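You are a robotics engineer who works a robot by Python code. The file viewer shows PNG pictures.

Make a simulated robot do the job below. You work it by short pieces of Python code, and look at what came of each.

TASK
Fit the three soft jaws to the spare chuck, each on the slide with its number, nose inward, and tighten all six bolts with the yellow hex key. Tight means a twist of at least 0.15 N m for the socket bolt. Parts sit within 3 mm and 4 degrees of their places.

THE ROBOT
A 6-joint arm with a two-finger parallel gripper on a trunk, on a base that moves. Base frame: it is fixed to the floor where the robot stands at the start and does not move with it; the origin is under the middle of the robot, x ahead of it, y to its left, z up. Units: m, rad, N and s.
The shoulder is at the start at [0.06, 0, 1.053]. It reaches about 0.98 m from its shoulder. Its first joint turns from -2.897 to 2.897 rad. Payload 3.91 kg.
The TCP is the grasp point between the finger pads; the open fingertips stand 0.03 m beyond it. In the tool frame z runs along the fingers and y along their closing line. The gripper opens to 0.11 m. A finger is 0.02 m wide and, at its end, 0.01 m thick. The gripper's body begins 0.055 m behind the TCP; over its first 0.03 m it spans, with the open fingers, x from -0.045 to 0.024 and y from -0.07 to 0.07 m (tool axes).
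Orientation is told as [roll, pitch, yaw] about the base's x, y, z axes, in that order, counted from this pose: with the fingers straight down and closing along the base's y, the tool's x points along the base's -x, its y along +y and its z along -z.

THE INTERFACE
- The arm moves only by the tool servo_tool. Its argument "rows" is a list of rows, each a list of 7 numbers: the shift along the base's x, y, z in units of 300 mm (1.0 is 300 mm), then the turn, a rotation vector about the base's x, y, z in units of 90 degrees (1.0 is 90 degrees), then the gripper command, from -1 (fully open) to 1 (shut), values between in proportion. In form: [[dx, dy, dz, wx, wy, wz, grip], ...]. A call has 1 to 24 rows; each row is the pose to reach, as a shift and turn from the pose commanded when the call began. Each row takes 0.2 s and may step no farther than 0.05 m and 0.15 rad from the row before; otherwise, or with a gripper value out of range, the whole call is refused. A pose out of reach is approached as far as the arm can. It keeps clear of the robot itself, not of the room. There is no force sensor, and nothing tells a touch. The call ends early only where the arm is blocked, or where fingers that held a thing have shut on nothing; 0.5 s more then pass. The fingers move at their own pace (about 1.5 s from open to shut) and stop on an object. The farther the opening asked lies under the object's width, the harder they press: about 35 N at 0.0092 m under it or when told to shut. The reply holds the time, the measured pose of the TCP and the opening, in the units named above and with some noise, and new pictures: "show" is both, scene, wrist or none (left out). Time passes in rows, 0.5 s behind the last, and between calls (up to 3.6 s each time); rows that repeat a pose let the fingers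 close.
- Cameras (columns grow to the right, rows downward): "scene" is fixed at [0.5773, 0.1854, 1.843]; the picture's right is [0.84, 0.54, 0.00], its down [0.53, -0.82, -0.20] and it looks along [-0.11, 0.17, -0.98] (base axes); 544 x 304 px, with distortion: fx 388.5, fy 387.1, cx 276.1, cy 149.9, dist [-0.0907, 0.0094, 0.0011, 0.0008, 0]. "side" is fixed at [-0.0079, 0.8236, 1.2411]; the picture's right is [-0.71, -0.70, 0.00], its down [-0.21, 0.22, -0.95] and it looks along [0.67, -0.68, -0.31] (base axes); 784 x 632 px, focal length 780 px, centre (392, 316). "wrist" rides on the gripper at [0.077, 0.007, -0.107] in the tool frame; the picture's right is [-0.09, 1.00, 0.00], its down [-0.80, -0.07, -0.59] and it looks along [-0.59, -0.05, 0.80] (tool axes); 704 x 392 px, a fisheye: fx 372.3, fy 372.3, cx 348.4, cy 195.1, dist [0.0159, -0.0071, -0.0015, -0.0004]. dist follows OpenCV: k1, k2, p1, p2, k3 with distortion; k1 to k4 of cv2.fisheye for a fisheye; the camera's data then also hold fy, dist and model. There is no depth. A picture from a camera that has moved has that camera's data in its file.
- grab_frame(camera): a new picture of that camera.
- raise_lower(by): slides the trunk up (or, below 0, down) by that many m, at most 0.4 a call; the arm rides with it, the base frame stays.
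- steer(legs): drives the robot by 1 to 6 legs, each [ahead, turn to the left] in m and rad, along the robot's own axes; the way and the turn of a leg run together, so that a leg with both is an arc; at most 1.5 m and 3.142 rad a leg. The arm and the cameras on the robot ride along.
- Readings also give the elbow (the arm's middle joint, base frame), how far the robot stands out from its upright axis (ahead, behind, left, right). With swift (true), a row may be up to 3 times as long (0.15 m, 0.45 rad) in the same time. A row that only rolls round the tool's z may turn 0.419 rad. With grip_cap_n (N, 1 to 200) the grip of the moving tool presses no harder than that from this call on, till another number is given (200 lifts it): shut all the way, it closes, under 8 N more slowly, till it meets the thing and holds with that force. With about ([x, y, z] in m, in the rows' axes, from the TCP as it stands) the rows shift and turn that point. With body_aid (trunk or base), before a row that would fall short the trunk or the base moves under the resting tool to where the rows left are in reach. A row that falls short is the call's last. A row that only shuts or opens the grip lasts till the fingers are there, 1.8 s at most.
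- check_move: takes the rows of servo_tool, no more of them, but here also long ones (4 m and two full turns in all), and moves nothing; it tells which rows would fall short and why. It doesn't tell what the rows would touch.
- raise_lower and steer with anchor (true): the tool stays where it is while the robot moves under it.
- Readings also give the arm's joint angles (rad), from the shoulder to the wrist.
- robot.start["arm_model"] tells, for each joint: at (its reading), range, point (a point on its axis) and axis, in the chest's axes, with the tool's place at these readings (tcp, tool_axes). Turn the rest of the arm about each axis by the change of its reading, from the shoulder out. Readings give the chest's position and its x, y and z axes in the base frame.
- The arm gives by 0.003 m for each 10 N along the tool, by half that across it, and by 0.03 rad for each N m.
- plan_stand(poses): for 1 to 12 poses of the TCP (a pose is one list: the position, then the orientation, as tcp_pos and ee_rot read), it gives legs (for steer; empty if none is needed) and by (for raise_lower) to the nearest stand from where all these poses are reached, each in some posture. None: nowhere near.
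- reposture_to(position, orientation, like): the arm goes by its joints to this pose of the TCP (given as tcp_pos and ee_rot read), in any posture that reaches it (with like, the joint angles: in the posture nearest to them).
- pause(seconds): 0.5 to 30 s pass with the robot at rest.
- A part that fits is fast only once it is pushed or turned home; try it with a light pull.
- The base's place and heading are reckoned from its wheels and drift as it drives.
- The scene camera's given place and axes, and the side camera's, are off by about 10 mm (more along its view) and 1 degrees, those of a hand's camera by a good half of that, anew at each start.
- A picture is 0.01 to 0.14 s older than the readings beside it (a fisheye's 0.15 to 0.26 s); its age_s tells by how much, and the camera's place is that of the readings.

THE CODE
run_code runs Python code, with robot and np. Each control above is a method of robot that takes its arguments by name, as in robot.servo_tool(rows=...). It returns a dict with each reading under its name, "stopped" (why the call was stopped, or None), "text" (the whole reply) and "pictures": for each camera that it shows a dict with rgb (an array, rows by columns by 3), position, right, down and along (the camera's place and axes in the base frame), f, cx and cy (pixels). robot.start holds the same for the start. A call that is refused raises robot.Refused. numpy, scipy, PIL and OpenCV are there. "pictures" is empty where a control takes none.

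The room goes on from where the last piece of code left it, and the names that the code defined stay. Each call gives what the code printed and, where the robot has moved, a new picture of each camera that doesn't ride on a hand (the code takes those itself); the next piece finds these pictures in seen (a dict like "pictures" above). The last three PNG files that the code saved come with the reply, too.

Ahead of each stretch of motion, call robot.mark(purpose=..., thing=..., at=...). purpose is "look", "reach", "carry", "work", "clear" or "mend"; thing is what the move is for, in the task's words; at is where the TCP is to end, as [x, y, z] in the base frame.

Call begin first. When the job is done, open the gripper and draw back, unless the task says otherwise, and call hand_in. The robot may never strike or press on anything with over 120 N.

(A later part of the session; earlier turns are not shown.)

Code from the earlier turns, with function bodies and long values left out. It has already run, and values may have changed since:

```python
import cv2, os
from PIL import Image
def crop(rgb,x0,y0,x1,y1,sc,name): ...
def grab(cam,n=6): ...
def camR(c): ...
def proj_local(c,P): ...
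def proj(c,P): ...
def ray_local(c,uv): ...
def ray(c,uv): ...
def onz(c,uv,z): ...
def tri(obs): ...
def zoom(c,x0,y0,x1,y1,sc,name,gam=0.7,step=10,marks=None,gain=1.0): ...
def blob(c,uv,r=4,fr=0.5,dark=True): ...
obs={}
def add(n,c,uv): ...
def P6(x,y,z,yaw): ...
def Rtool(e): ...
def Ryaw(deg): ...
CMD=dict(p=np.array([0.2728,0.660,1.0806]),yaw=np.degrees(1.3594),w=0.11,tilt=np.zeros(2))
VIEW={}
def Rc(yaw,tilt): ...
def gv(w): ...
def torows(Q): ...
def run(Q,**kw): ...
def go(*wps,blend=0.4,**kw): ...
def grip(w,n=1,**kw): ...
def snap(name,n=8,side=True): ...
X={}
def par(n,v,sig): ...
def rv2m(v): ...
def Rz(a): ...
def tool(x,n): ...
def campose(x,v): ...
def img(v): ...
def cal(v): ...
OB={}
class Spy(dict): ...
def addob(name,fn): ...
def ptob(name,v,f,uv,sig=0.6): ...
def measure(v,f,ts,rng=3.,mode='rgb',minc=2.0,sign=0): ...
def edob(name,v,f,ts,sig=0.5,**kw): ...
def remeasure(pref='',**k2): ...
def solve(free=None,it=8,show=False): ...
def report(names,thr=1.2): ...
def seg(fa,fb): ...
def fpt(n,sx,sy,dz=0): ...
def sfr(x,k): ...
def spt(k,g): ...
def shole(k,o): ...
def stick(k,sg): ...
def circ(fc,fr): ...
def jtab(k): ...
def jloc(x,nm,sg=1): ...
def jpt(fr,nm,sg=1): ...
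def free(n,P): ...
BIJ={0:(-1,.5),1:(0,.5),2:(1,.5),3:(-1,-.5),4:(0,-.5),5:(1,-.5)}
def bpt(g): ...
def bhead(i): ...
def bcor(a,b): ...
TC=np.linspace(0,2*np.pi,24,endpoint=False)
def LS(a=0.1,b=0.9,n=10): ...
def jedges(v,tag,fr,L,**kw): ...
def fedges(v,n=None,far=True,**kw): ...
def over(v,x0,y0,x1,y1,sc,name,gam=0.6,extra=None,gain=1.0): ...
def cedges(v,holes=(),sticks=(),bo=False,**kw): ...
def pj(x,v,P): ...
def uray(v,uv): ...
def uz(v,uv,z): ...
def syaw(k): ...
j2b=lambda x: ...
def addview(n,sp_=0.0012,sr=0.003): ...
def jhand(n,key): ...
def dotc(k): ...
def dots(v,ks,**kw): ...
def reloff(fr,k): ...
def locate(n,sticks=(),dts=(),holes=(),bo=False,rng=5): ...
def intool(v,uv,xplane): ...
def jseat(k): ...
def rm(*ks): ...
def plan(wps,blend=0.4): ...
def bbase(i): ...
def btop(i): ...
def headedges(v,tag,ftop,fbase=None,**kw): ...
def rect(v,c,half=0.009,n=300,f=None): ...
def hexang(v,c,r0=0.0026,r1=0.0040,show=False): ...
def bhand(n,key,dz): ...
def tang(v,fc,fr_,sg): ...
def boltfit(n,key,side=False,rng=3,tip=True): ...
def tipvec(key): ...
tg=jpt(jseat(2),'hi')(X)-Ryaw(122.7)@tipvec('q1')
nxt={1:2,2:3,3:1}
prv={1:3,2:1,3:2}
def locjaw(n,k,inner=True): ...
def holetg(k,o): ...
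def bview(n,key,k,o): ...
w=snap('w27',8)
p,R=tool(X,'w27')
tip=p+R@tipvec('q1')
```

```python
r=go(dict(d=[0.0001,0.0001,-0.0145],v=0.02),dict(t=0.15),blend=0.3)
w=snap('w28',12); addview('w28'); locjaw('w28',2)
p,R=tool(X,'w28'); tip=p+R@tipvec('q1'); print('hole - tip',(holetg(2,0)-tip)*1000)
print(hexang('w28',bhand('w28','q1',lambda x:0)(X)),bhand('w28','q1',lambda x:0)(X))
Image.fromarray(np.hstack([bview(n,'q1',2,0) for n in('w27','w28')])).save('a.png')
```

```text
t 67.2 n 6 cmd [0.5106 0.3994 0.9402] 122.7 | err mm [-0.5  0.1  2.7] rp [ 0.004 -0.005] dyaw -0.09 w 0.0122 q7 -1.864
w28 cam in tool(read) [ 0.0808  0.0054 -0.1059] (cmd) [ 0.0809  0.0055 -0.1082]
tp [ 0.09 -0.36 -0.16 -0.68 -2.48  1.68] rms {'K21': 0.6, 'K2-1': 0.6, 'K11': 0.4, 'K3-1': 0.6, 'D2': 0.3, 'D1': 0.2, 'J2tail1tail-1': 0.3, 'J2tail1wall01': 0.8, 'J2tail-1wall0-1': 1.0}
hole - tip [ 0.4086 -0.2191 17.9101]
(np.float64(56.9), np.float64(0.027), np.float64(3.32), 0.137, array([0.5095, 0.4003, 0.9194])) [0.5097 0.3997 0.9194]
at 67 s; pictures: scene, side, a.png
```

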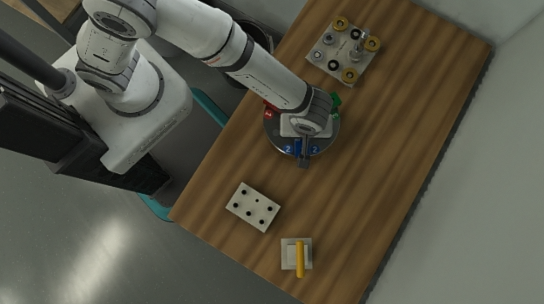

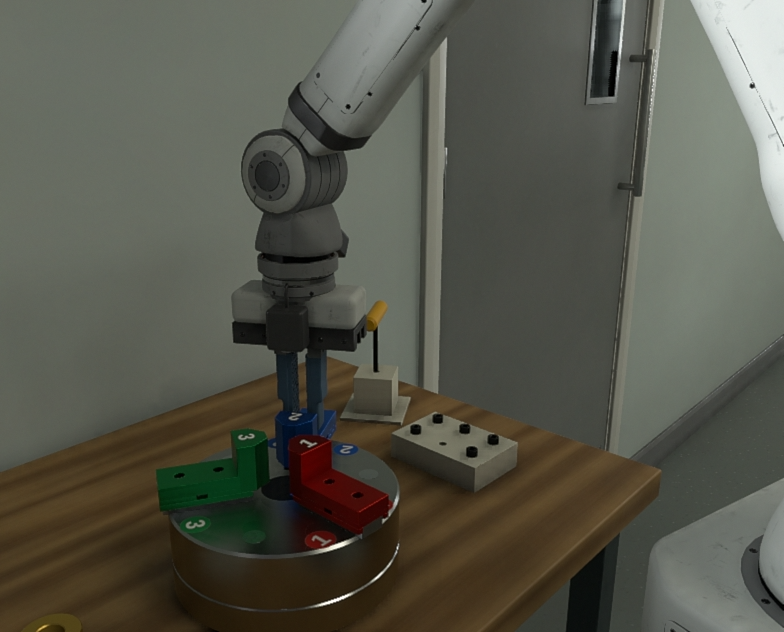

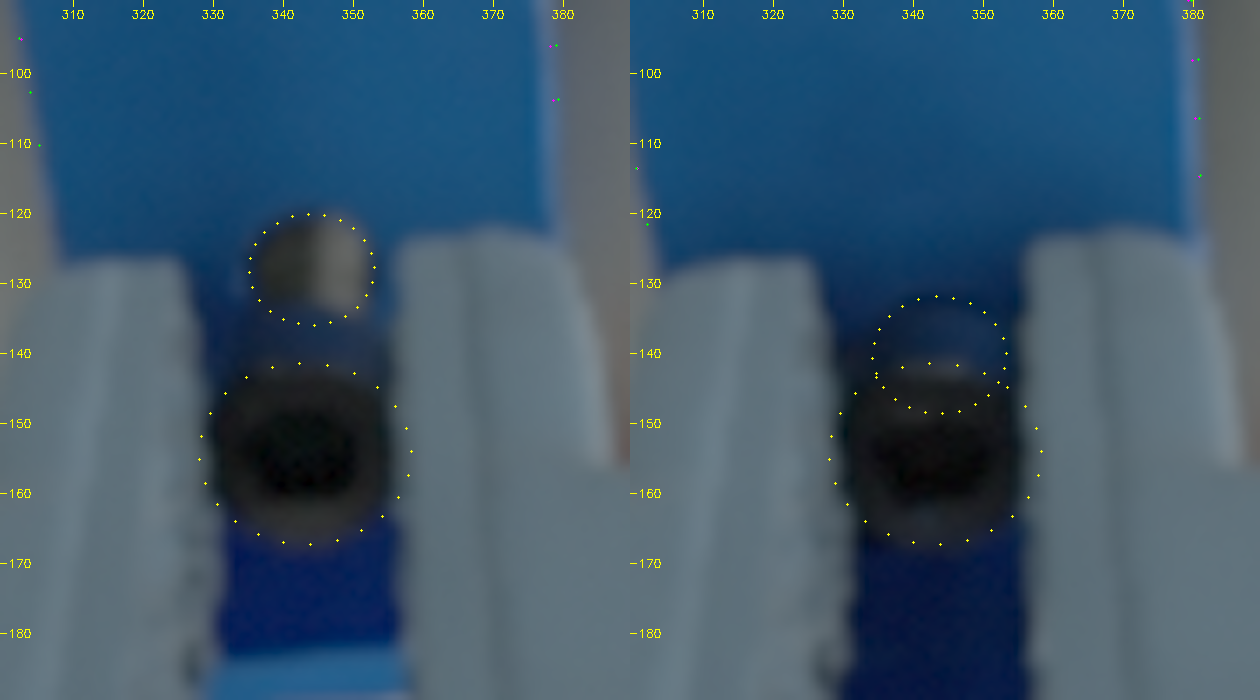

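```python
LEFT=[0,2,3,4,5]
BLK={'key':'blk'}
def bptk(key,g): return lambda x:np.r_[x[key][:2],x['blk'][2]]+Rz(x[key][-1])@np.array(g(x))
def bbk(key,i,h): return bptk(key,lambda x:[BIJ[i][0]*x['bls'][0]+x['bo%d'%i][0],BIJ[i][1]*x['bls'][0]+x['bo%d'%i][1],h(x)])
def blockfix(n):
    key='blk_'+n; old=X[BLK['key']]; par(key,[old[0],old[1],old[-1]],[.004,.004,.04]); w=VIEW[n]; w['scene']=grab('scene',5)
    for i in LEFT:
        for v,c,rr in(('sc',w['scene'],4),('sd',w['side'],7)):
            f=bbk(key,i,lambda x:x['bls'][3]); off=obs['b%d'%i][v]-pj(X,v,bbk('blk',i,lambda x:x['bls'][3])(X))[0]
            ptob('b%d'%i,v+':'+n,f,blob(c,pj(X,v,f(X))[0]+off,rr)-off,0.3)
    solve([key]); BLK['key']=key; print('block',X[key],'start',X['blk'])
def fetch(i,yaw,n,via,zg=0.8585):
    b=bbk(BLK['key'],i,lambda x:0)(X); b=b+[0,0.0005,0]
    robot.mark(purpose='reach',thing='socket bolt',at=[float(b[0]),float(b[1]),0.86])
    Q=plan(via+[dict(p=[b[0],b[1],0.905],yaw=yaw),dict(z=0.877,v=0.1),dict(z=zg,v=0.05),dict(t=0.15)])
    r=run(Q); w=snap(n,12); addview(n); key='blk_'+n; old=X[BLK['key']]; par(key,old,[.001,.001,.01])
    p,R=tool(X,n)
    vis=[j for j in LEFT if j==i or (R.T@(bbk(key,j,lambda x:0)(X)-p))[0]>0.005 or abs((R.T@(bbk(key,j,lambda x:0)(X)-p))[1])>0.038]
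    for j in vis: headedges(n,'B%d'%j,bbk(key,j,lambda x:x['bh'][1]),bbk(key,j,lambda x:0),rng=6)
    solve(['tp_'+n,key]); remeasure(n+'/',rng=2); solve(['tp_'+n,key])
    p,R=tool(X,n); t=bbk(key,i,lambda x:x['bh'][1])(X); print('head top in tool',(R.T@(t-p)*1000).round(2),'world',((t-p)*1000).round(2),'hex',hexang(n,t)[:4])
    return t-p,R.T@(t-p)
robot.mark(purpose='clear',thing='socket bolt',at=[0.51,0.399,0.965])
r=go(dict(w=0.028,t=0.01),dict(t=0.55),blend=0.02)
w=snap('w29',30); addview('w29'); locjaw('w29',2); blockfix('w29')
c=holetg(2,0)+[0,0,0.0122]; print(hexang('w29',c),c)
Image.fromarray(np.hstack([bview('w29','q1',2,0)[:600],np.repeat(np.clip(rect('w29',c,n=600)*10,0,255).astype(np.uint8)[...,None],3,2)])).save('a.png')
```

```text
t 68.2 n 3 cmd [0.5106 0.3994 0.9402] 122.7 | err mm [-1.  -0.6  1.2] rp [ 0.004 -0.005] dyaw -0.09 w 0.028 q7 -1.862
w29 cam in tool(read) [ 0.0795  0.0044 -0.1066] (cmd) [ 0.0799  0.0052 -0.1074]
tp [ 0.54  0.34 -0.91 -0.99 -2.23  1.23] rms {'K21': 0.5, 'K2-1': 0.6, 'K11': 0.4, 'K3-1': 0.5, 'D2': 0.4, 'D1': 0.3, 'J2tail1tail-1': 0.5, 'J2tail1wall01': 0.8, 'J2tail-1wall0-1': 1.3}
block [0.4995 0.1902 0.029 ] start [0.5012 0.1918 0.829  0.0461]
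(np.float64(34.7), np.float64(0.146), np.float64(3.22), 0.077, array([0.5097, 0.3997, 0.9194])) [0.5098 0.3996 0.9194]
at 68 s; pictures: scene, side, a.png
```

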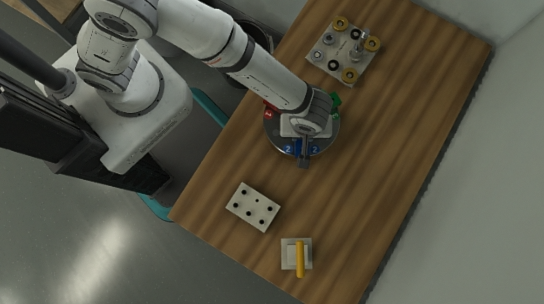

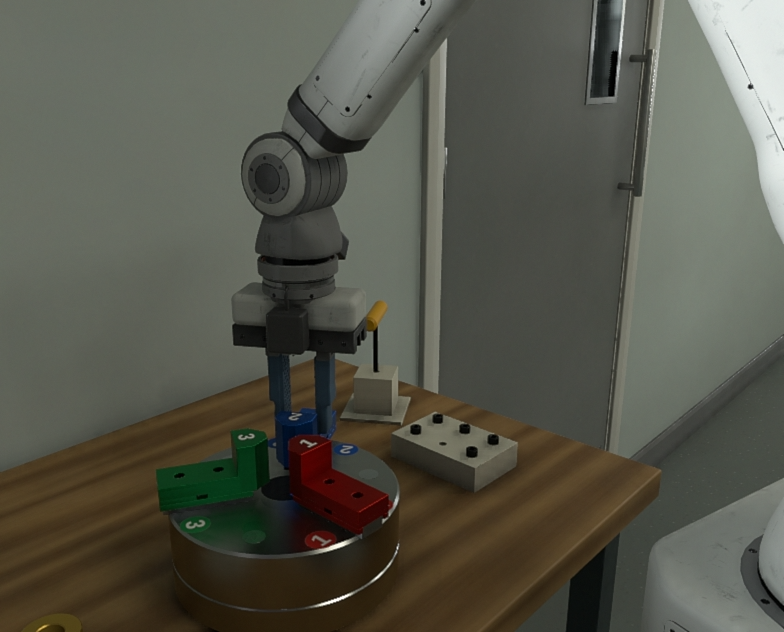

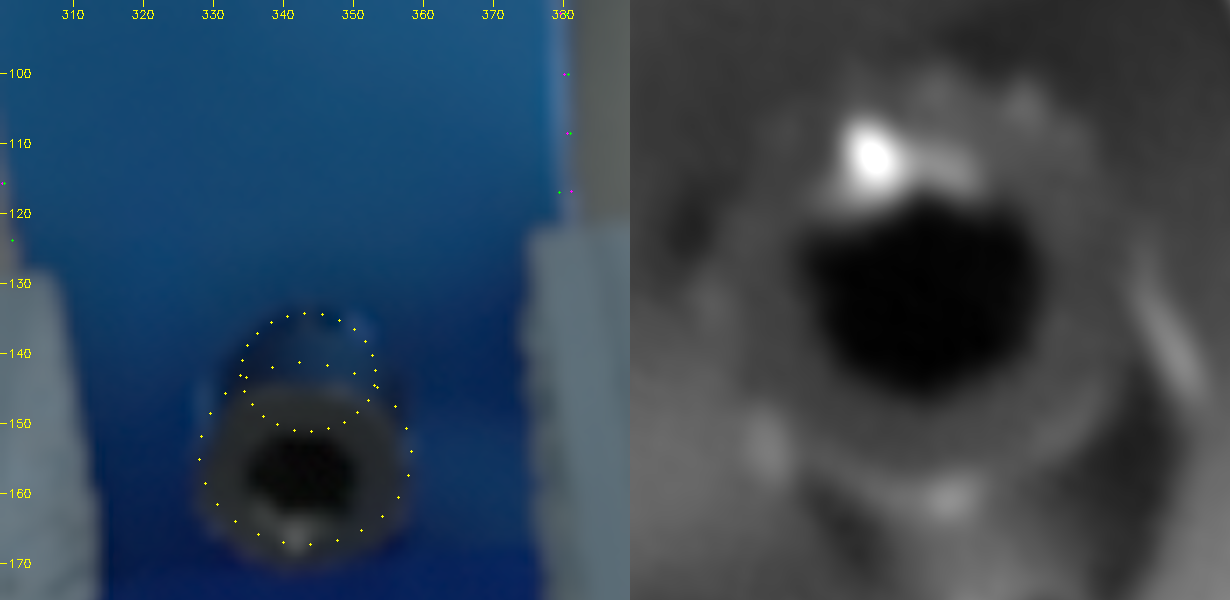

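```python
HEX={(2,0):34.7}
d,dt=fetch(4,122.7,'w30',[dict(z=0.972,v=0.12),dict(p=[0.507,0.32,0.968])])
over('w30',200,60,500,260,4,'a.png')
```

```text
t 71.1 n 14 cmd [0.5001 0.1707 0.8585] 122.7 | err mm [1.5 0.5 2.3] rp [ 0.003 -0.004] dyaw -0.09 w 0.0279 q7 -2.37
w30 cam in tool(read) [ 0.0796  0.0053 -0.1053] (cmd) [ 0.0804  0.0036 -0.1073]
head top in tool [-0.35  0.57 23.53] world [ -0.77   0.02 -23.52] hex (np.float64(36.2), np.float64(0.129), np.float64(3.31), 0.01)
at 71 s; pictures: scene, side, a.png
```

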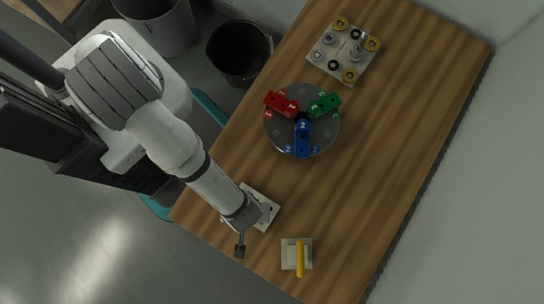

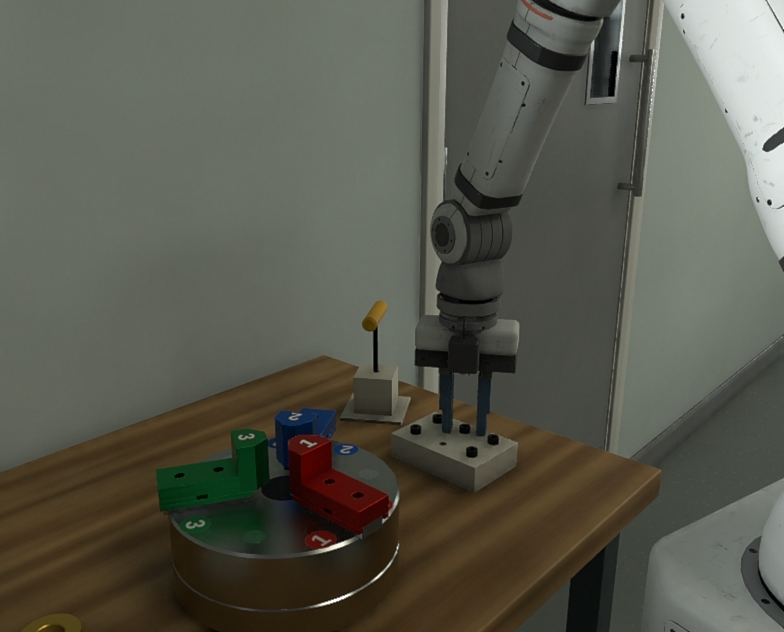

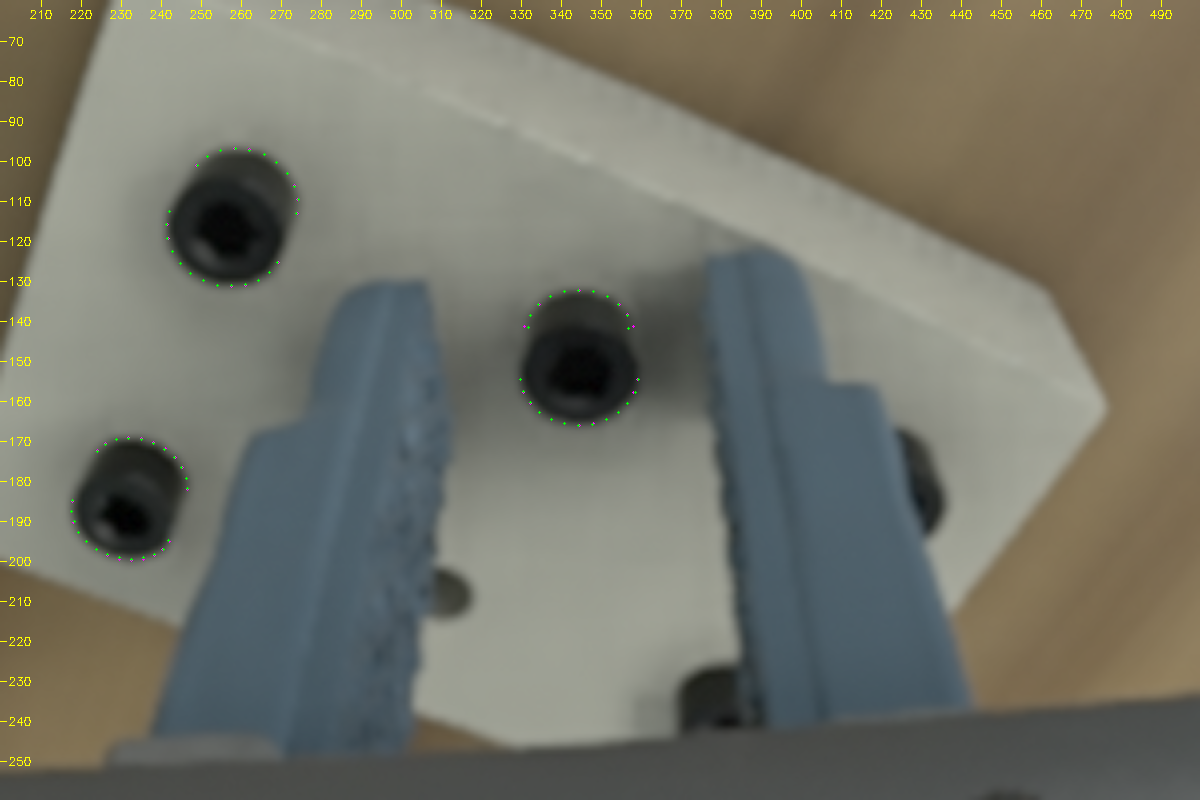

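```python
def take(i,dt,key,k,o,yaw,n,via,d=None):
    if d is not None: go(dict(d=d,t=0.2),blend=0.01)
    r=grip(0.0,2); LEFT.remove(i)
    par(key,[dt[0],0,dt[2],0,0],[.0007,.0002,.0005,.02,.005])
    w=snap(n+'g',6,side=False); addview(n+'g'); boltfit(n+'g',key,tip=False); solve([key]); print(X[key])
    tg=holetg(k,o)-Ryaw(yaw)@tipvec(key)+[0,0.0004,0]
    robot.mark(purpose='carry',thing='socket bolt',at=[float(tg[0]),float(tg[1]),0.942])
    assert 0.011<r['grip_width']<0.0135
    r=go(dict(d=[0.0006,0,0.004],t=0.2),dict(d=[0,0,0.028],v=0.05),*via,dict(p=[tg[0],tg[1],0.978],yaw=yaw,v=0.16),dict(z=tg[2]+0.003,v=0.035),dict(t=0.15),blend=0.4)
    w=snap(n,10); addview(n); locjaw(n,k,o==0)
    p,R=tool(X,n); e=holetg(k,o)-(p+R@tipvec(key)); print('hole - tip',e*1000)
    a=over(n,300,90,390,190,8,None,gam=.5,extra=np.vstack([circ(jpt(jseat(k),'ho' if o else 'hi'),lambda x:.0043)(X,TC),circ(bhand(n,key,lambda x:.0288),lambda x:.004)(X,TC),circ(bhand(n,key,lambda x:0),lambda x:.0064)(X,TC)]))
    u=pj(X,'sd',holetg(k,o))[0].astype(int)
    b=over('sd:'+n,u[0]-40,u[1]-60,u[0]+40,u[1]+20,10,None,gam=.5,extra=np.vstack([circ(bhand(n,key,lambda x:.0288),lambda x:.004)(X,TC[::2]),circ(bhand(n,key,lambda x:0),lambda x:.0064)(X,TC[::2])]))
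    Image.fromarray(np.hstack([a,b])).save('a.png')
    return e
e=take(4,dt,'q4',2,1,122.7,'w31',[dict(d=[0,0.01,0.03]),dict(p=[0.515,0.28,0.975])])
```

```text
t 72.1 n 2 cmd [0.5001 0.1707 0.8585] 122.7 | err mm [1.6 0.8 2.2] rp [ 0.    -0.002] dyaw 0.08 w 0.0121 q7 -2.372
w31g cam in tool(read) [ 0.0805  0.0058 -0.1064] (cmd) [ 0.0809  0.004  -0.1084]
[-0.0007 -0.      0.0234  0.      0.    ]
t 75.6 n 16 cmd [0.5274 0.3726 0.9637] 122.7 | err mm [-0.6  0.1  0.2] rp [ 0.001 -0.003] dyaw 0.08 w 0.0121 q7 -1.929
w31 cam in tool(read) [ 0.0802  0.0053 -0.1069] (cmd) [ 0.0801  0.0056 -0.1069]
tp [ 0.3  -0.08  0.59 -2.11  0.82 -0.04] rms {'K21': 0.5, 'K2-1': 0.7, 'D2': 0.3, 'D1': 0.2, 'J2tail1tail-1': 0.6, 'J2tail1wall01': 1.0, 'J2tail-1wall0-1': 0.6}
hole - tip [ 0.472  -0.4272 -3.7766]
at 76 s; pictures: scene, side, a.png
```

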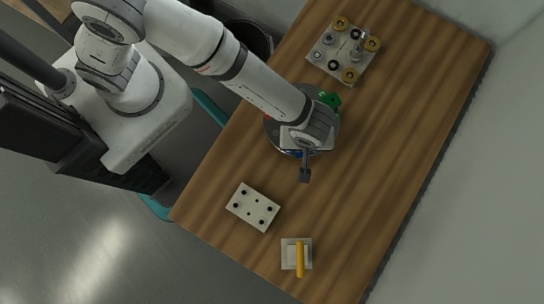

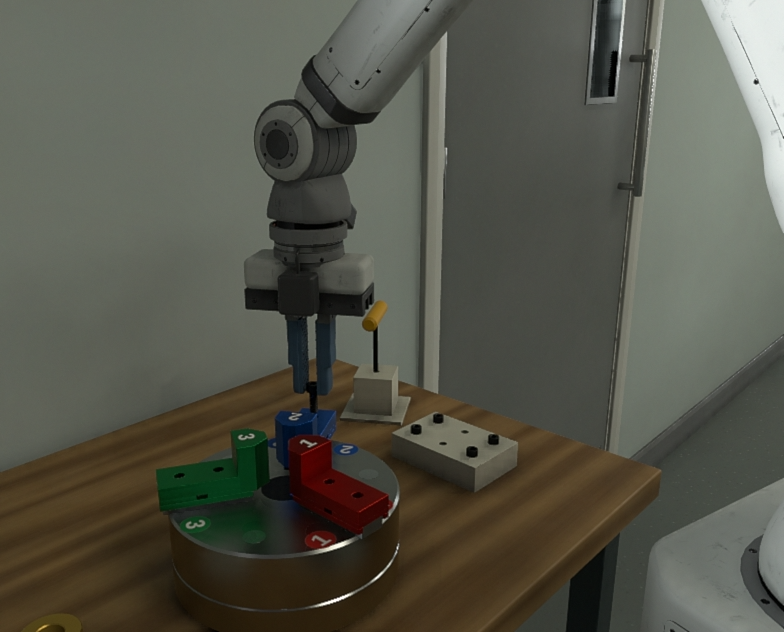

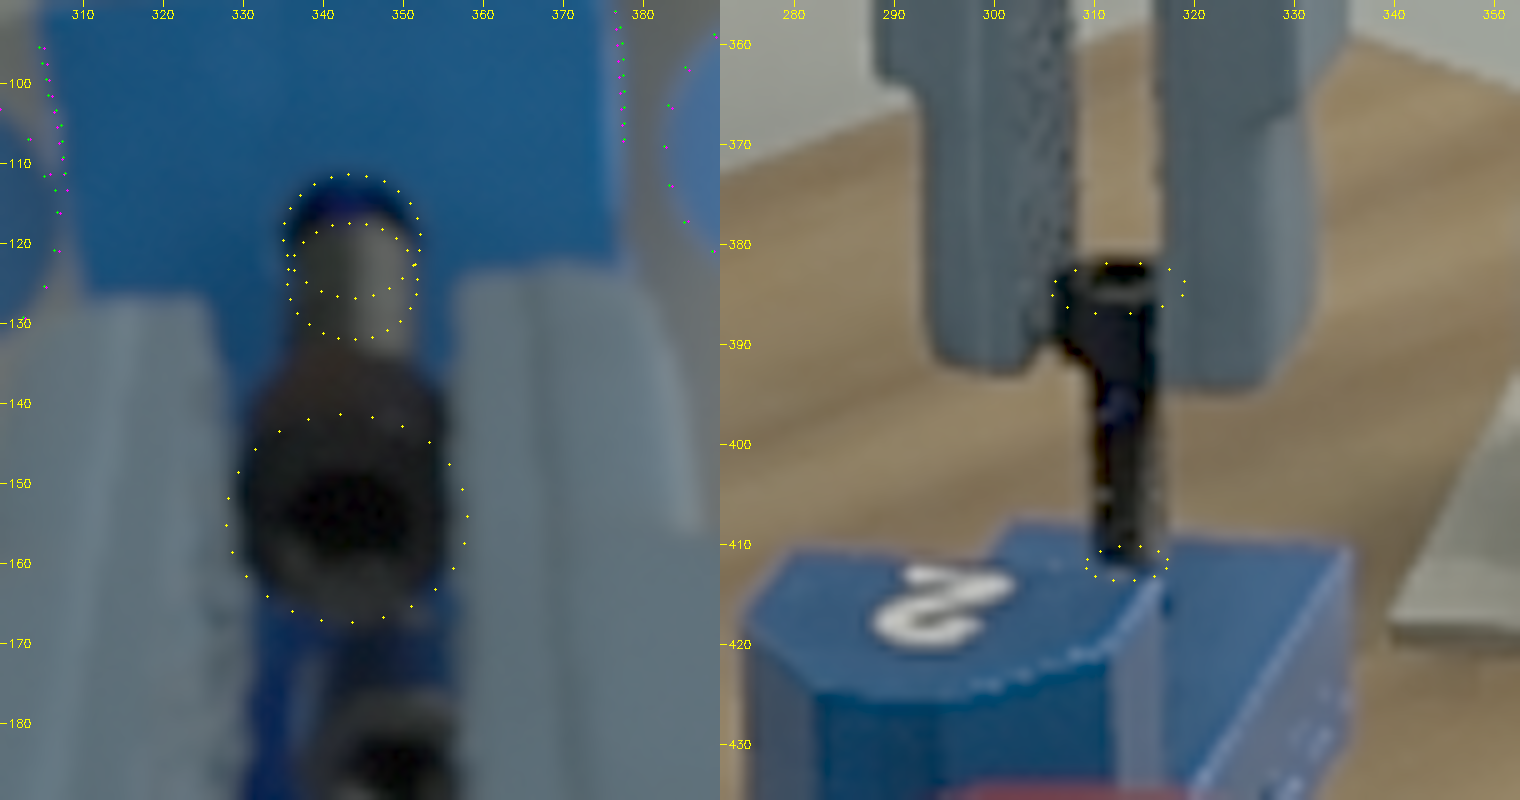

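```python
def put(e,key,k,o,n):
    r=go(dict(d=[e[0],e[1],e[2]+0.0015],t=0.25),dict(d=[0,0,-0.005],v=0.015),dict(d=[0,0,-0.0153],v=0.025),dict(t=0.1),blend=0.3)
    w=snap(n,8); addview(n); locjaw(n,k,o==0)
    p,R=tool(X,n); e2=holetg(k,o)-(p+R@tipvec(key)); t=bhand(n,key,lambda x:0)(X); c=hexang(n,t)[4]; print('hole - tip',e2*1000,'socket shift',(c-t)*1000)
    ims=[bview(n,key,k,o)[:600]]
    if e2[2]>0.017 and np.linalg.norm(c-t)<0.0012:
        robot.mark(purpose='clear',thing='socket bolt',at=[float(CMD['p'][0]),float(CMD['p'][1]),0.972])
        r=go(dict(w=0.028,t=0.01),dict(t=0.55),blend=0.02)
        m=n+'o'; w=snap(m,30); addview(m); locjaw(m,k,o==0)
        c=holetg(k,o)+[0,0,0.0122]; h=hexang(m,c); print('hex',h[:4],(h[4]-c)*1000); HEX[(k,o)]=h[0]
        ims.append(np.repeat(np.clip(rect(m,c,n=600)*10,0,255).astype(np.uint8)[...,None],3,2))
        if LEFT: blockfix(m)
        ok=True
    else: ok=False
    Image.fromarray(np.hstack(ims)).save('b.png'); return ok
ok=put(e,'q4',2,1,'w32')
```

```text
t 77.3 n 8 cmd [0.5279 0.3721 0.9411] 122.7 | err mm [-0.9 -0.5  1.9] rp [ 0.001 -0.003] dyaw 0.08 w 0.012 q7 -1.93
w32 cam in tool(read) [ 0.0804  0.0041 -0.1072] (cmd) [ 0.0807  0.0049 -0.1089]
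tp [ 0.76  0.46  1.36 -4.38 -0.85 -0.36] rms {'K21': 0.7, 'K2-1': 0.5, 'D2': 0.4, 'D1': 0.2, 'J2tail1tail-1': 1.0, 'J2tail1wall01': 0.4, 'J2tail-1wall0-1': 0.5}
hole - tip [-0.287   0.2623 16.3611] socket shift [-0.814   1.0044  0.    ]
at 77 s; pictures: scene, side, b.png
```

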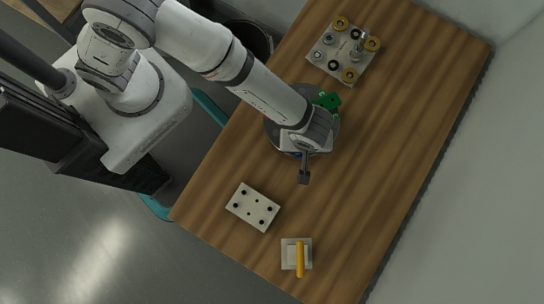

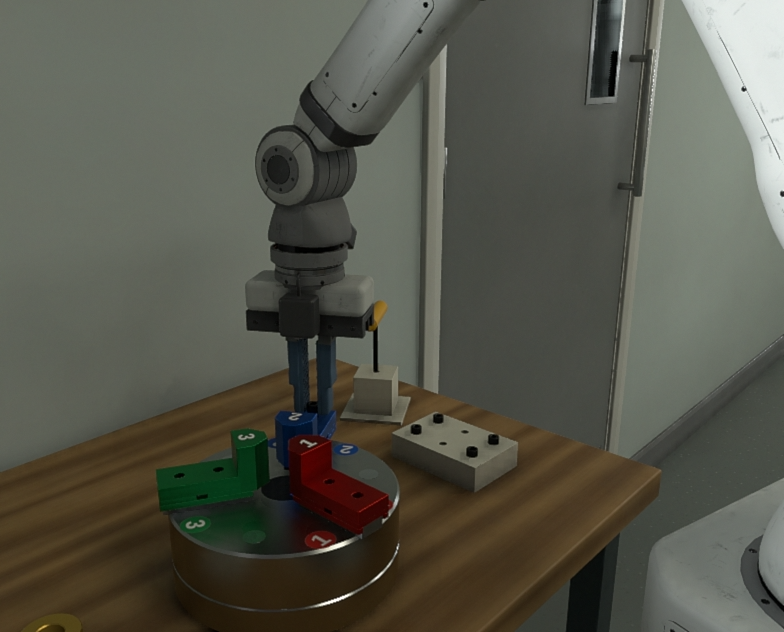

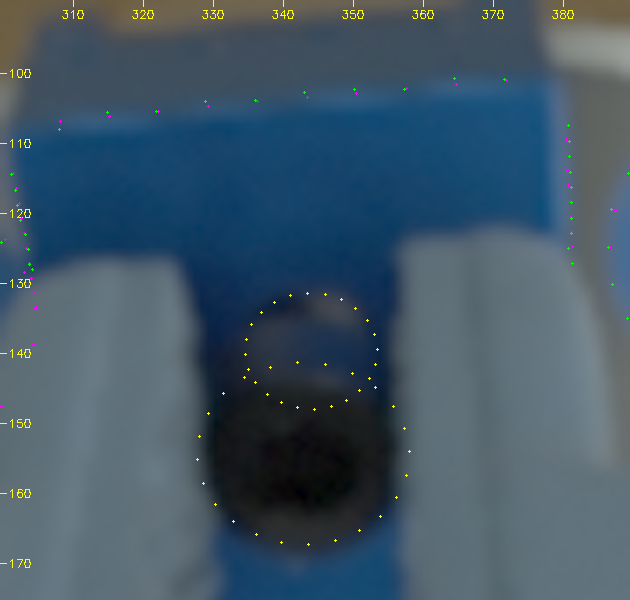

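```python
def release(k,o,m):
    robot.mark(purpose='clear',thing='socket bolt',at=[float(CMD['p'][0]),float(CMD['p'][1]),0.972])
    r=go(dict(w=0.028,t=0.01),dict(t=0.55),blend=0.02)
    w=snap(m,30); addview(m); locjaw(m,k,o==0)
    c=holetg(k,o)+[0,0,0.0122]; h=hexang(m,c); print('hex',h[:4],(h[4]-c)*1000); HEX[(k,o)]=h[0]
    u=pj(X,'sd',c)[0].astype(int); ring=c+0.0064*np.c_[np.cos(TC),np.sin(TC),0*TC]
    ims=[over(m,310,115,380,190,8,None,gam=.5,extra=ring),np.repeat(np.clip(rect(m,c,n=600)*10,0,255).astype(np.uint8)[...,None],3,2),over('sd:'+m,u[0]-20,u[1]-20,u[0]+20,u[1]+30,12,None,gam=.5,extra=ring)]
    Image.fromarray(np.hstack(ims)).save('b.png')
    if LEFT: blockfix(m)
release(2,1,'w32o')
```

```text
t 78.5 n 3 cmd [0.5279 0.3721 0.9411] 122.7 | err mm [ 0.4 -1.   1.7] rp [ 0.001 -0.003] dyaw 0.08 w 0.0282 q7 -1.93
w32o cam in tool(read) [ 0.079   0.0058 -0.1056] (cmd) [ 0.0805  0.0058 -0.1071]
tp [-0.67  0.82 -1.13 -3.62 -2.48 -0.44] rms {'K21': 0.5, 'K2-1': 0.7, 'D2': 0.7, 'D1': 0.2, 'J2tail1tail-1': 0.9, 'J2tail1wall01': 0.7, 'J2tail-1wall0-1': 0.5}
hex (np.float64(28.9), np.float64(0.098), np.float64(3.31), 0.038) [-0.3703  0.1882  0.    ]
block [0.4994 0.1897 0.0263] start [0.5012 0.1918 0.829  0.0461]
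at 79 s; pictures: scene, side, b.png
```

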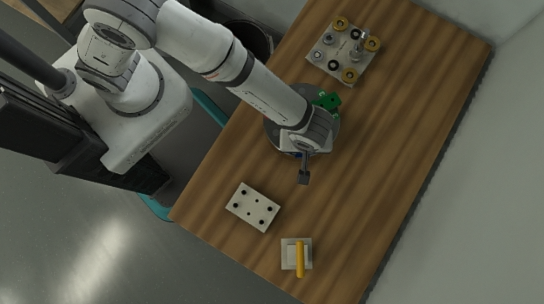

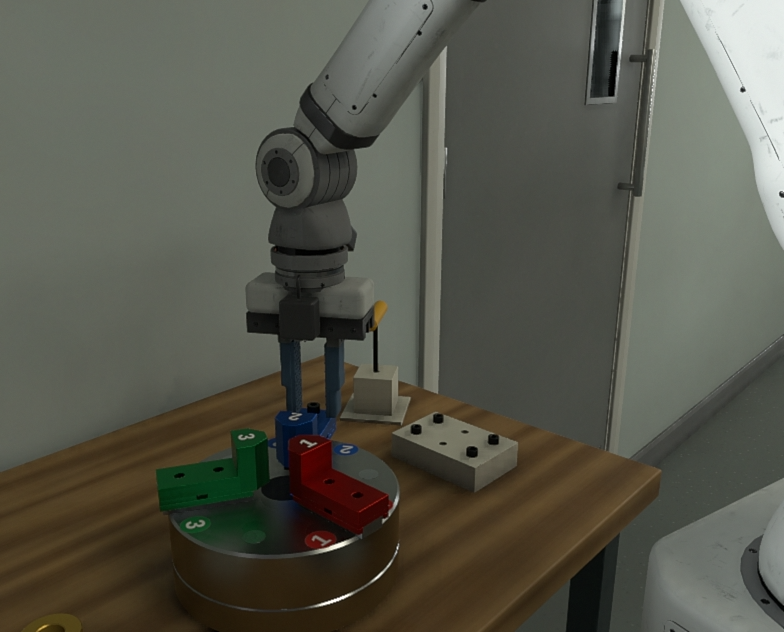

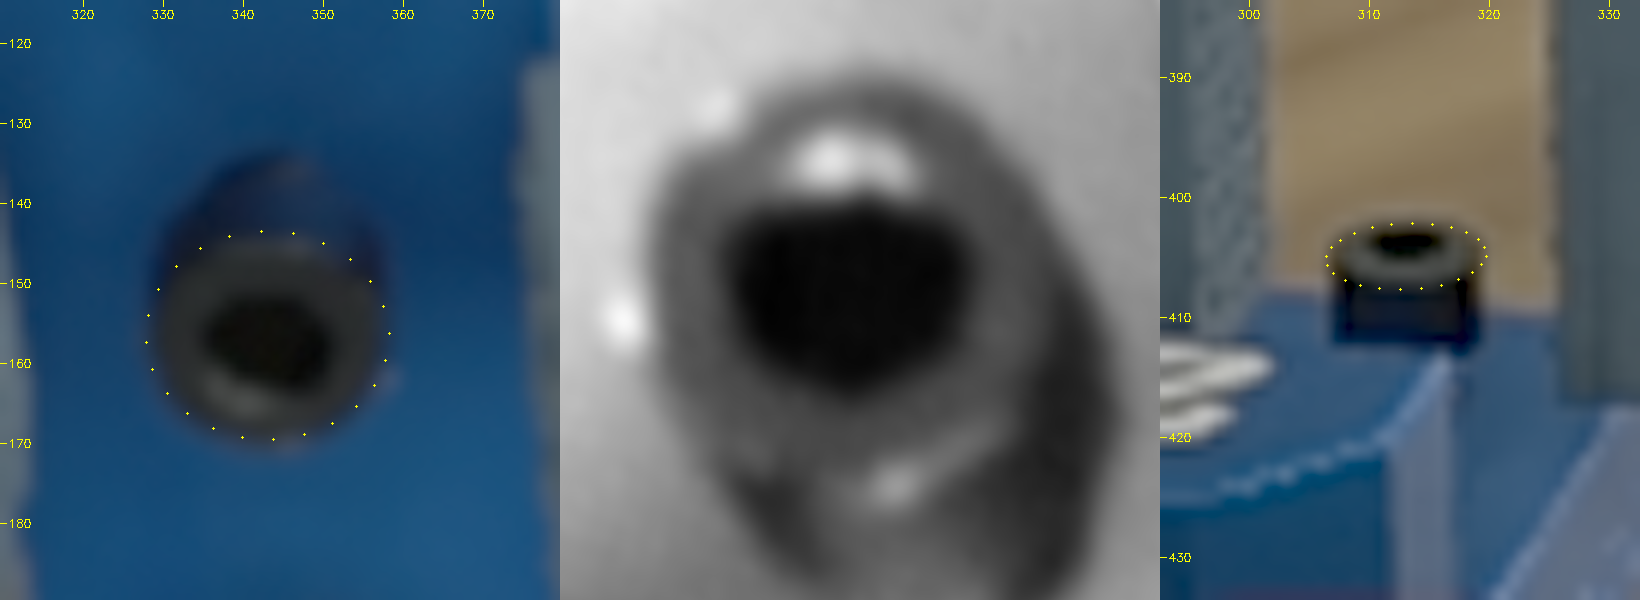

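```python
def handmask(n,dil=9):
    p,R=tool(X,n); m=np.zeros((392,704),np.uint8); hw=X['gw_'+n][0]/2
    for sy in(1,-1):
        for (t,z0,z1) in[(0.0102,0.0,0.03),(0.0155,-0.05,0.003)]:
            P=np.array([[x,sy*(hw+y),z] for x in(-.01,.01) for y in(0,t) for z in np.linspace(z0,z1,4)])
            cv2.fillConvexPoly(m,cv2.convexHull(pj(X,n,p+P@R.T).round().astype(np.int32)),1)
    cv2.fillPoly(m,[np.array([[118,253],[350,245],[565,226],[600,285],[640,392],[55,392],[88,310]])],1)
    if 'extra_mask' in VIEW[n]: m|=VIEW[n]['extra_mask']
    return cv2.dilate(m,np.ones((dil,dil),np.uint8))
def visible(n,f,ts):
    m=handmask(n); u=pj(X,n,f(X,ts)).round().astype(int); ok=(u[:,0]>4)&(u[:,0]<699)&(u[:,1]>4)&(u[:,1]<387)
    ok[ok]&=m[u[ok,1],u[ok,0]]==0
    return ts[ok]
def fetch(i,yaw,n,via,zg=0.8585):
    b=bbk(BLK['key'],i,lambda x:0)(X); b=b+[-0.0004,0.0004,0]
    robot.mark(purpose='reach',thing='socket bolt',at=[float(b[0]),float(b[1]),0.86])
    Q=plan(via+[dict(p=[b[0],b[1],0.905],yaw=yaw),dict(z=0.877,v=0.1),dict(z=zg,v=0.05),dict(t=0.15)])
    r=run(Q); w=snap(n,12); addview(n); key='blk_'+n; old=X[BLK['key']]; par(key,old,[.001,.001,.01])
    vis=[j for j in LEFT if j==i or len(visible(n,circ(bbk(key,j,lambda x:.004),lambda x:.008),TC))==len(TC)]
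    for j in vis: headedges(n,'B%d'%j,bbk(key,j,lambda x:x['bh'][1]),bbk(key,j,lambda x:0),rng=6)
    cs=[(-1,-1),(-1,1),(1,1),(1,-1)]; bc=lambda a,b:bptk(key,lambda x:[a*x['bls'][1],b*x['bls'][2],0])
    for j in range(4):
        f=seg(bc(*cs[j]),bc(*cs[(j+1)%4])); ts=visible(n,f,LS(.03,.97,20))
        if len(ts)>2: edob('e%d'%j,n,f,ts,0.5,rng=6,minc=6)
    solve(['tp_'+n,key]); remeasure(n+'/',rng=2); solve(['tp_'+n,key])
    p,R=tool(X,n); t=bbk(key,i,lambda x:x['bh'][1])(X); print('head top in tool',(R.T@(t-p)*1000).round(2),'world',((t-p)*1000).round(2),'hex',hexang(n,t)[:4])
    over(n,150,0,550,260,3,'c.png')
    return t-p,R.T@(t-p)
def goodgrasp(dt): return abs(dt[0])<0.002 and abs(dt[1])<0.001 and 0.0222<dt[2]<0.025
d,dt=fetch(0,2.7,'w33',[dict(z=0.972,v=0.12),dict(p=[0.505,0.31,0.968],yaw=78)])
if goodgrasp(dt): e=take(0,dt,'q0',1,0,2.7,'w34',[dict(d=[-0.002,0.01,0.03]),dict(p=[0.435,0.32,0.976])])
```

```text
t 83.0 n 22 cmd [0.4585 0.209  0.8585] 2.7 | err mm [-0.  -0.6  1.5] rp [ 0.008 -0.004] dyaw -0.01 w 0.0282 q7 -0.227
w33 cam in tool(read) [ 0.0759  0.0048 -0.1064] (cmd) [ 0.0763  0.0034 -0.1076]
head top in tool [ 0.04  0.92 24.68] world [  0.01   1.07 -24.68] hex (np.float64(33.3), np.float64(0.069), np.float64(3.25), 0.107)
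t 84.0 n 2 cmd [0.4585 0.209  0.8585] 2.7 | err mm [-0.1 -0.6  1.4] rp [ 0.006 -0.003] dyaw -0.06 w 0.0122 q7 -0.227
w34g cam in tool(read) [ 0.076   0.0046 -0.1063] (cmd) [ 0.0764  0.0034 -0.1075]
[-0.0012 -0.0002  0.0242  0.      0.    ]
t 87.8 n 17 cmd [0.4224 0.445  0.9645] 2.7 | err mm [ 0.5 -0.8  1. ] rp [ 0.007 -0.005] dyaw -0.01 w 0.0122 q7 0.4
w34 cam in tool(read) [ 0.0745  0.006  -0.1068] (cmd) [ 0.0746  0.0044 -0.1075]
tp [ 0.2   0.08 -0.34  0.97  5.81  0.91] rms {'K11': 0.5, 'K1-1': 0.6, 'K31': 0.9, 'K2-1': 0.4, 'D1': 0.3, 'D3': 0.3, 'J1tail1tail-1': 0.3, 'J1tail1wall01': 1.2, 'J1tail-1wall0-1': 1.2}
hole - tip [-0.6236 -0.1184 -3.6462]
at 88 s; pictures: scene, side, c.png, a.png
```

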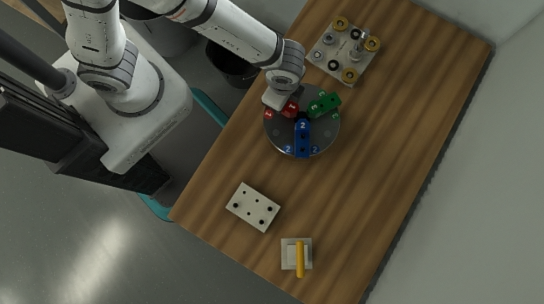

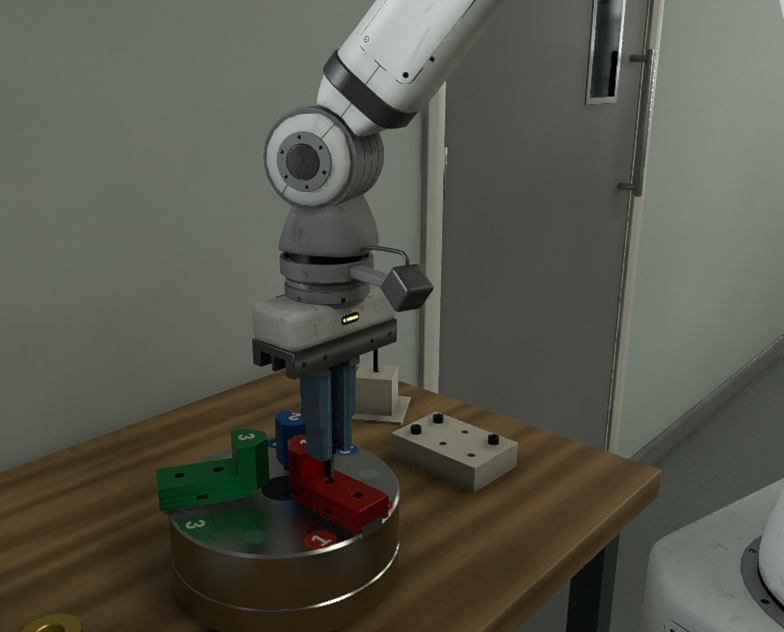

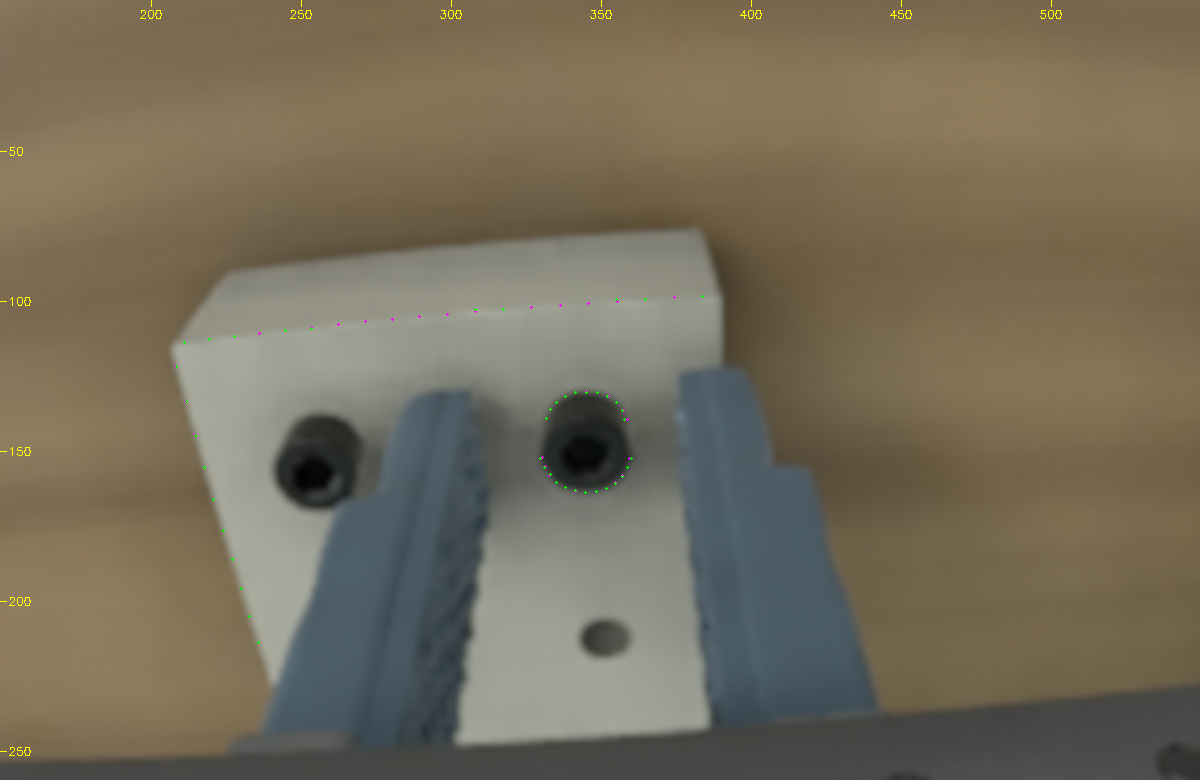

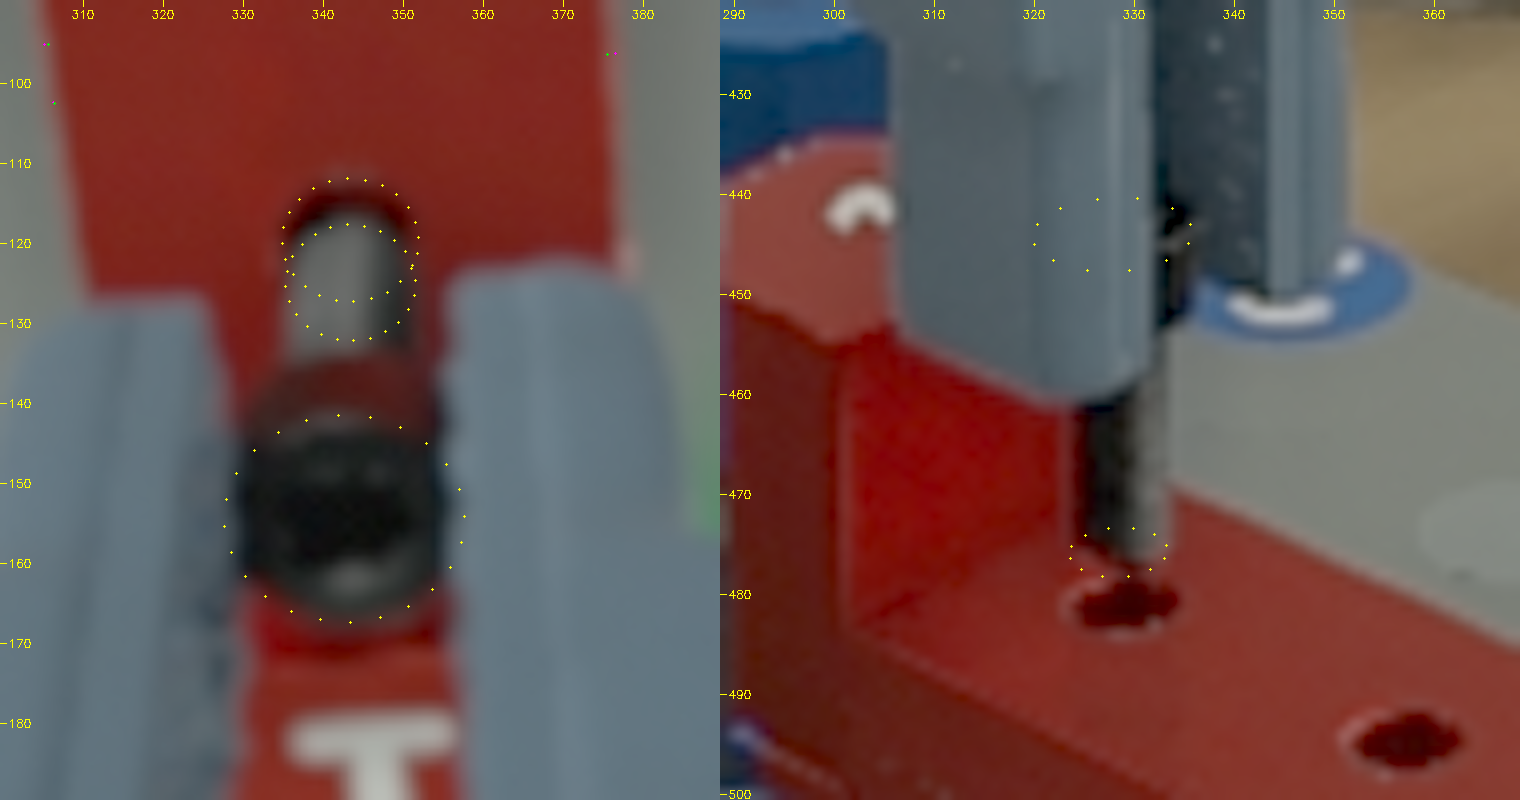

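```python
def put(e,key,k,o,n):
    r=go(dict(d=[e[0],e[1],e[2]+0.0015],t=0.25),dict(d=[0,0,-0.005],v=0.015),dict(d=[0,0,-0.015],v=0.025),dict(t=0.1),blend=0.3)
    w=snap(n,8); addview(n); locjaw(n,k,o==0)
    p,R=tool(X,n); e2=holetg(k,o)-(p+R@tipvec(key)); t=bhand(n,key,lambda x:0)(X); c=hexang(n,t)[4]; print('hole - tip',e2*1000,'socket shift',(c-t)*1000)
    if e2[2]>0.016 and np.linalg.norm(c-t)<0.002: release(k,o,n+'o'); return True
    Image.fromarray(bview(n,key,k,o)).save('b.png'); return False
X['q0'][0]=-0.0006
ok=put(np.array([0.0001,0.0001,e[2]]),'q0',1,0,'w35')
```

```text
t 89.6 n 8 cmd [0.4225 0.4451 0.9424] 2.7 | err mm [-1.1 -1.   0.5] rp [ 0.007 -0.003] dyaw -0.06 w 0.0123 q7 0.401
w35 cam in tool(read) [ 0.0739  0.0066 -0.1079] (cmd) [ 0.0754  0.005  -0.1082]
tp [1.6  0.17 1.64 1.22 4.78 2.07] rms {'K11': 0.7, 'K1-1': 0.6, 'K31': 0.8, 'K2-1': 0.4, 'D1': 0.3, 'D3': 0.2, 'J1tail1tail-1': 0.3, 'J1tail1wall01': 0.7, 'J1tail-1wall0-1': 1.4}
hole - tip [ 0.0529 -0.0614 16.975 ] socket shift [ 0.7461 -0.0674  0.    ]
t 90.7 n 3 cmd [0.4225 0.4451 0.9424] 2.7 | err mm [-1.1 -0.9  0.3] rp [ 0.007 -0.003] dyaw -0.06 w 0.028 q7 0.401
w35o cam in tool(read) [ 0.0739  0.0065 -0.1079] (cmd) [ 0.0754  0.005  -0.108 ]
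tp [ 1.83 -0.02  0.14 -0.1   5.86  2.49] rms {'K11': 0.6, 'K1-1': 0.6, 'K31': 0.8, 'K2-1': 0.4, 'D1': 0.3, 'D3': 0.3, 'J1tail1tail-1': 0.4, 'J1tail1wall01': 1.0, 'J1tail-1wall0-1': 1.3}
hex (np.float64(26.5), np.float64(0.085), np.float64(3.34), 0.078) [ 0.2089 -0.3402  0.    ]
block [0.4995 0.1899 0.0248] start [0.5012 0.1918 0.829  0.0461]
at 91 s; pictures: scene, side, b.png
```

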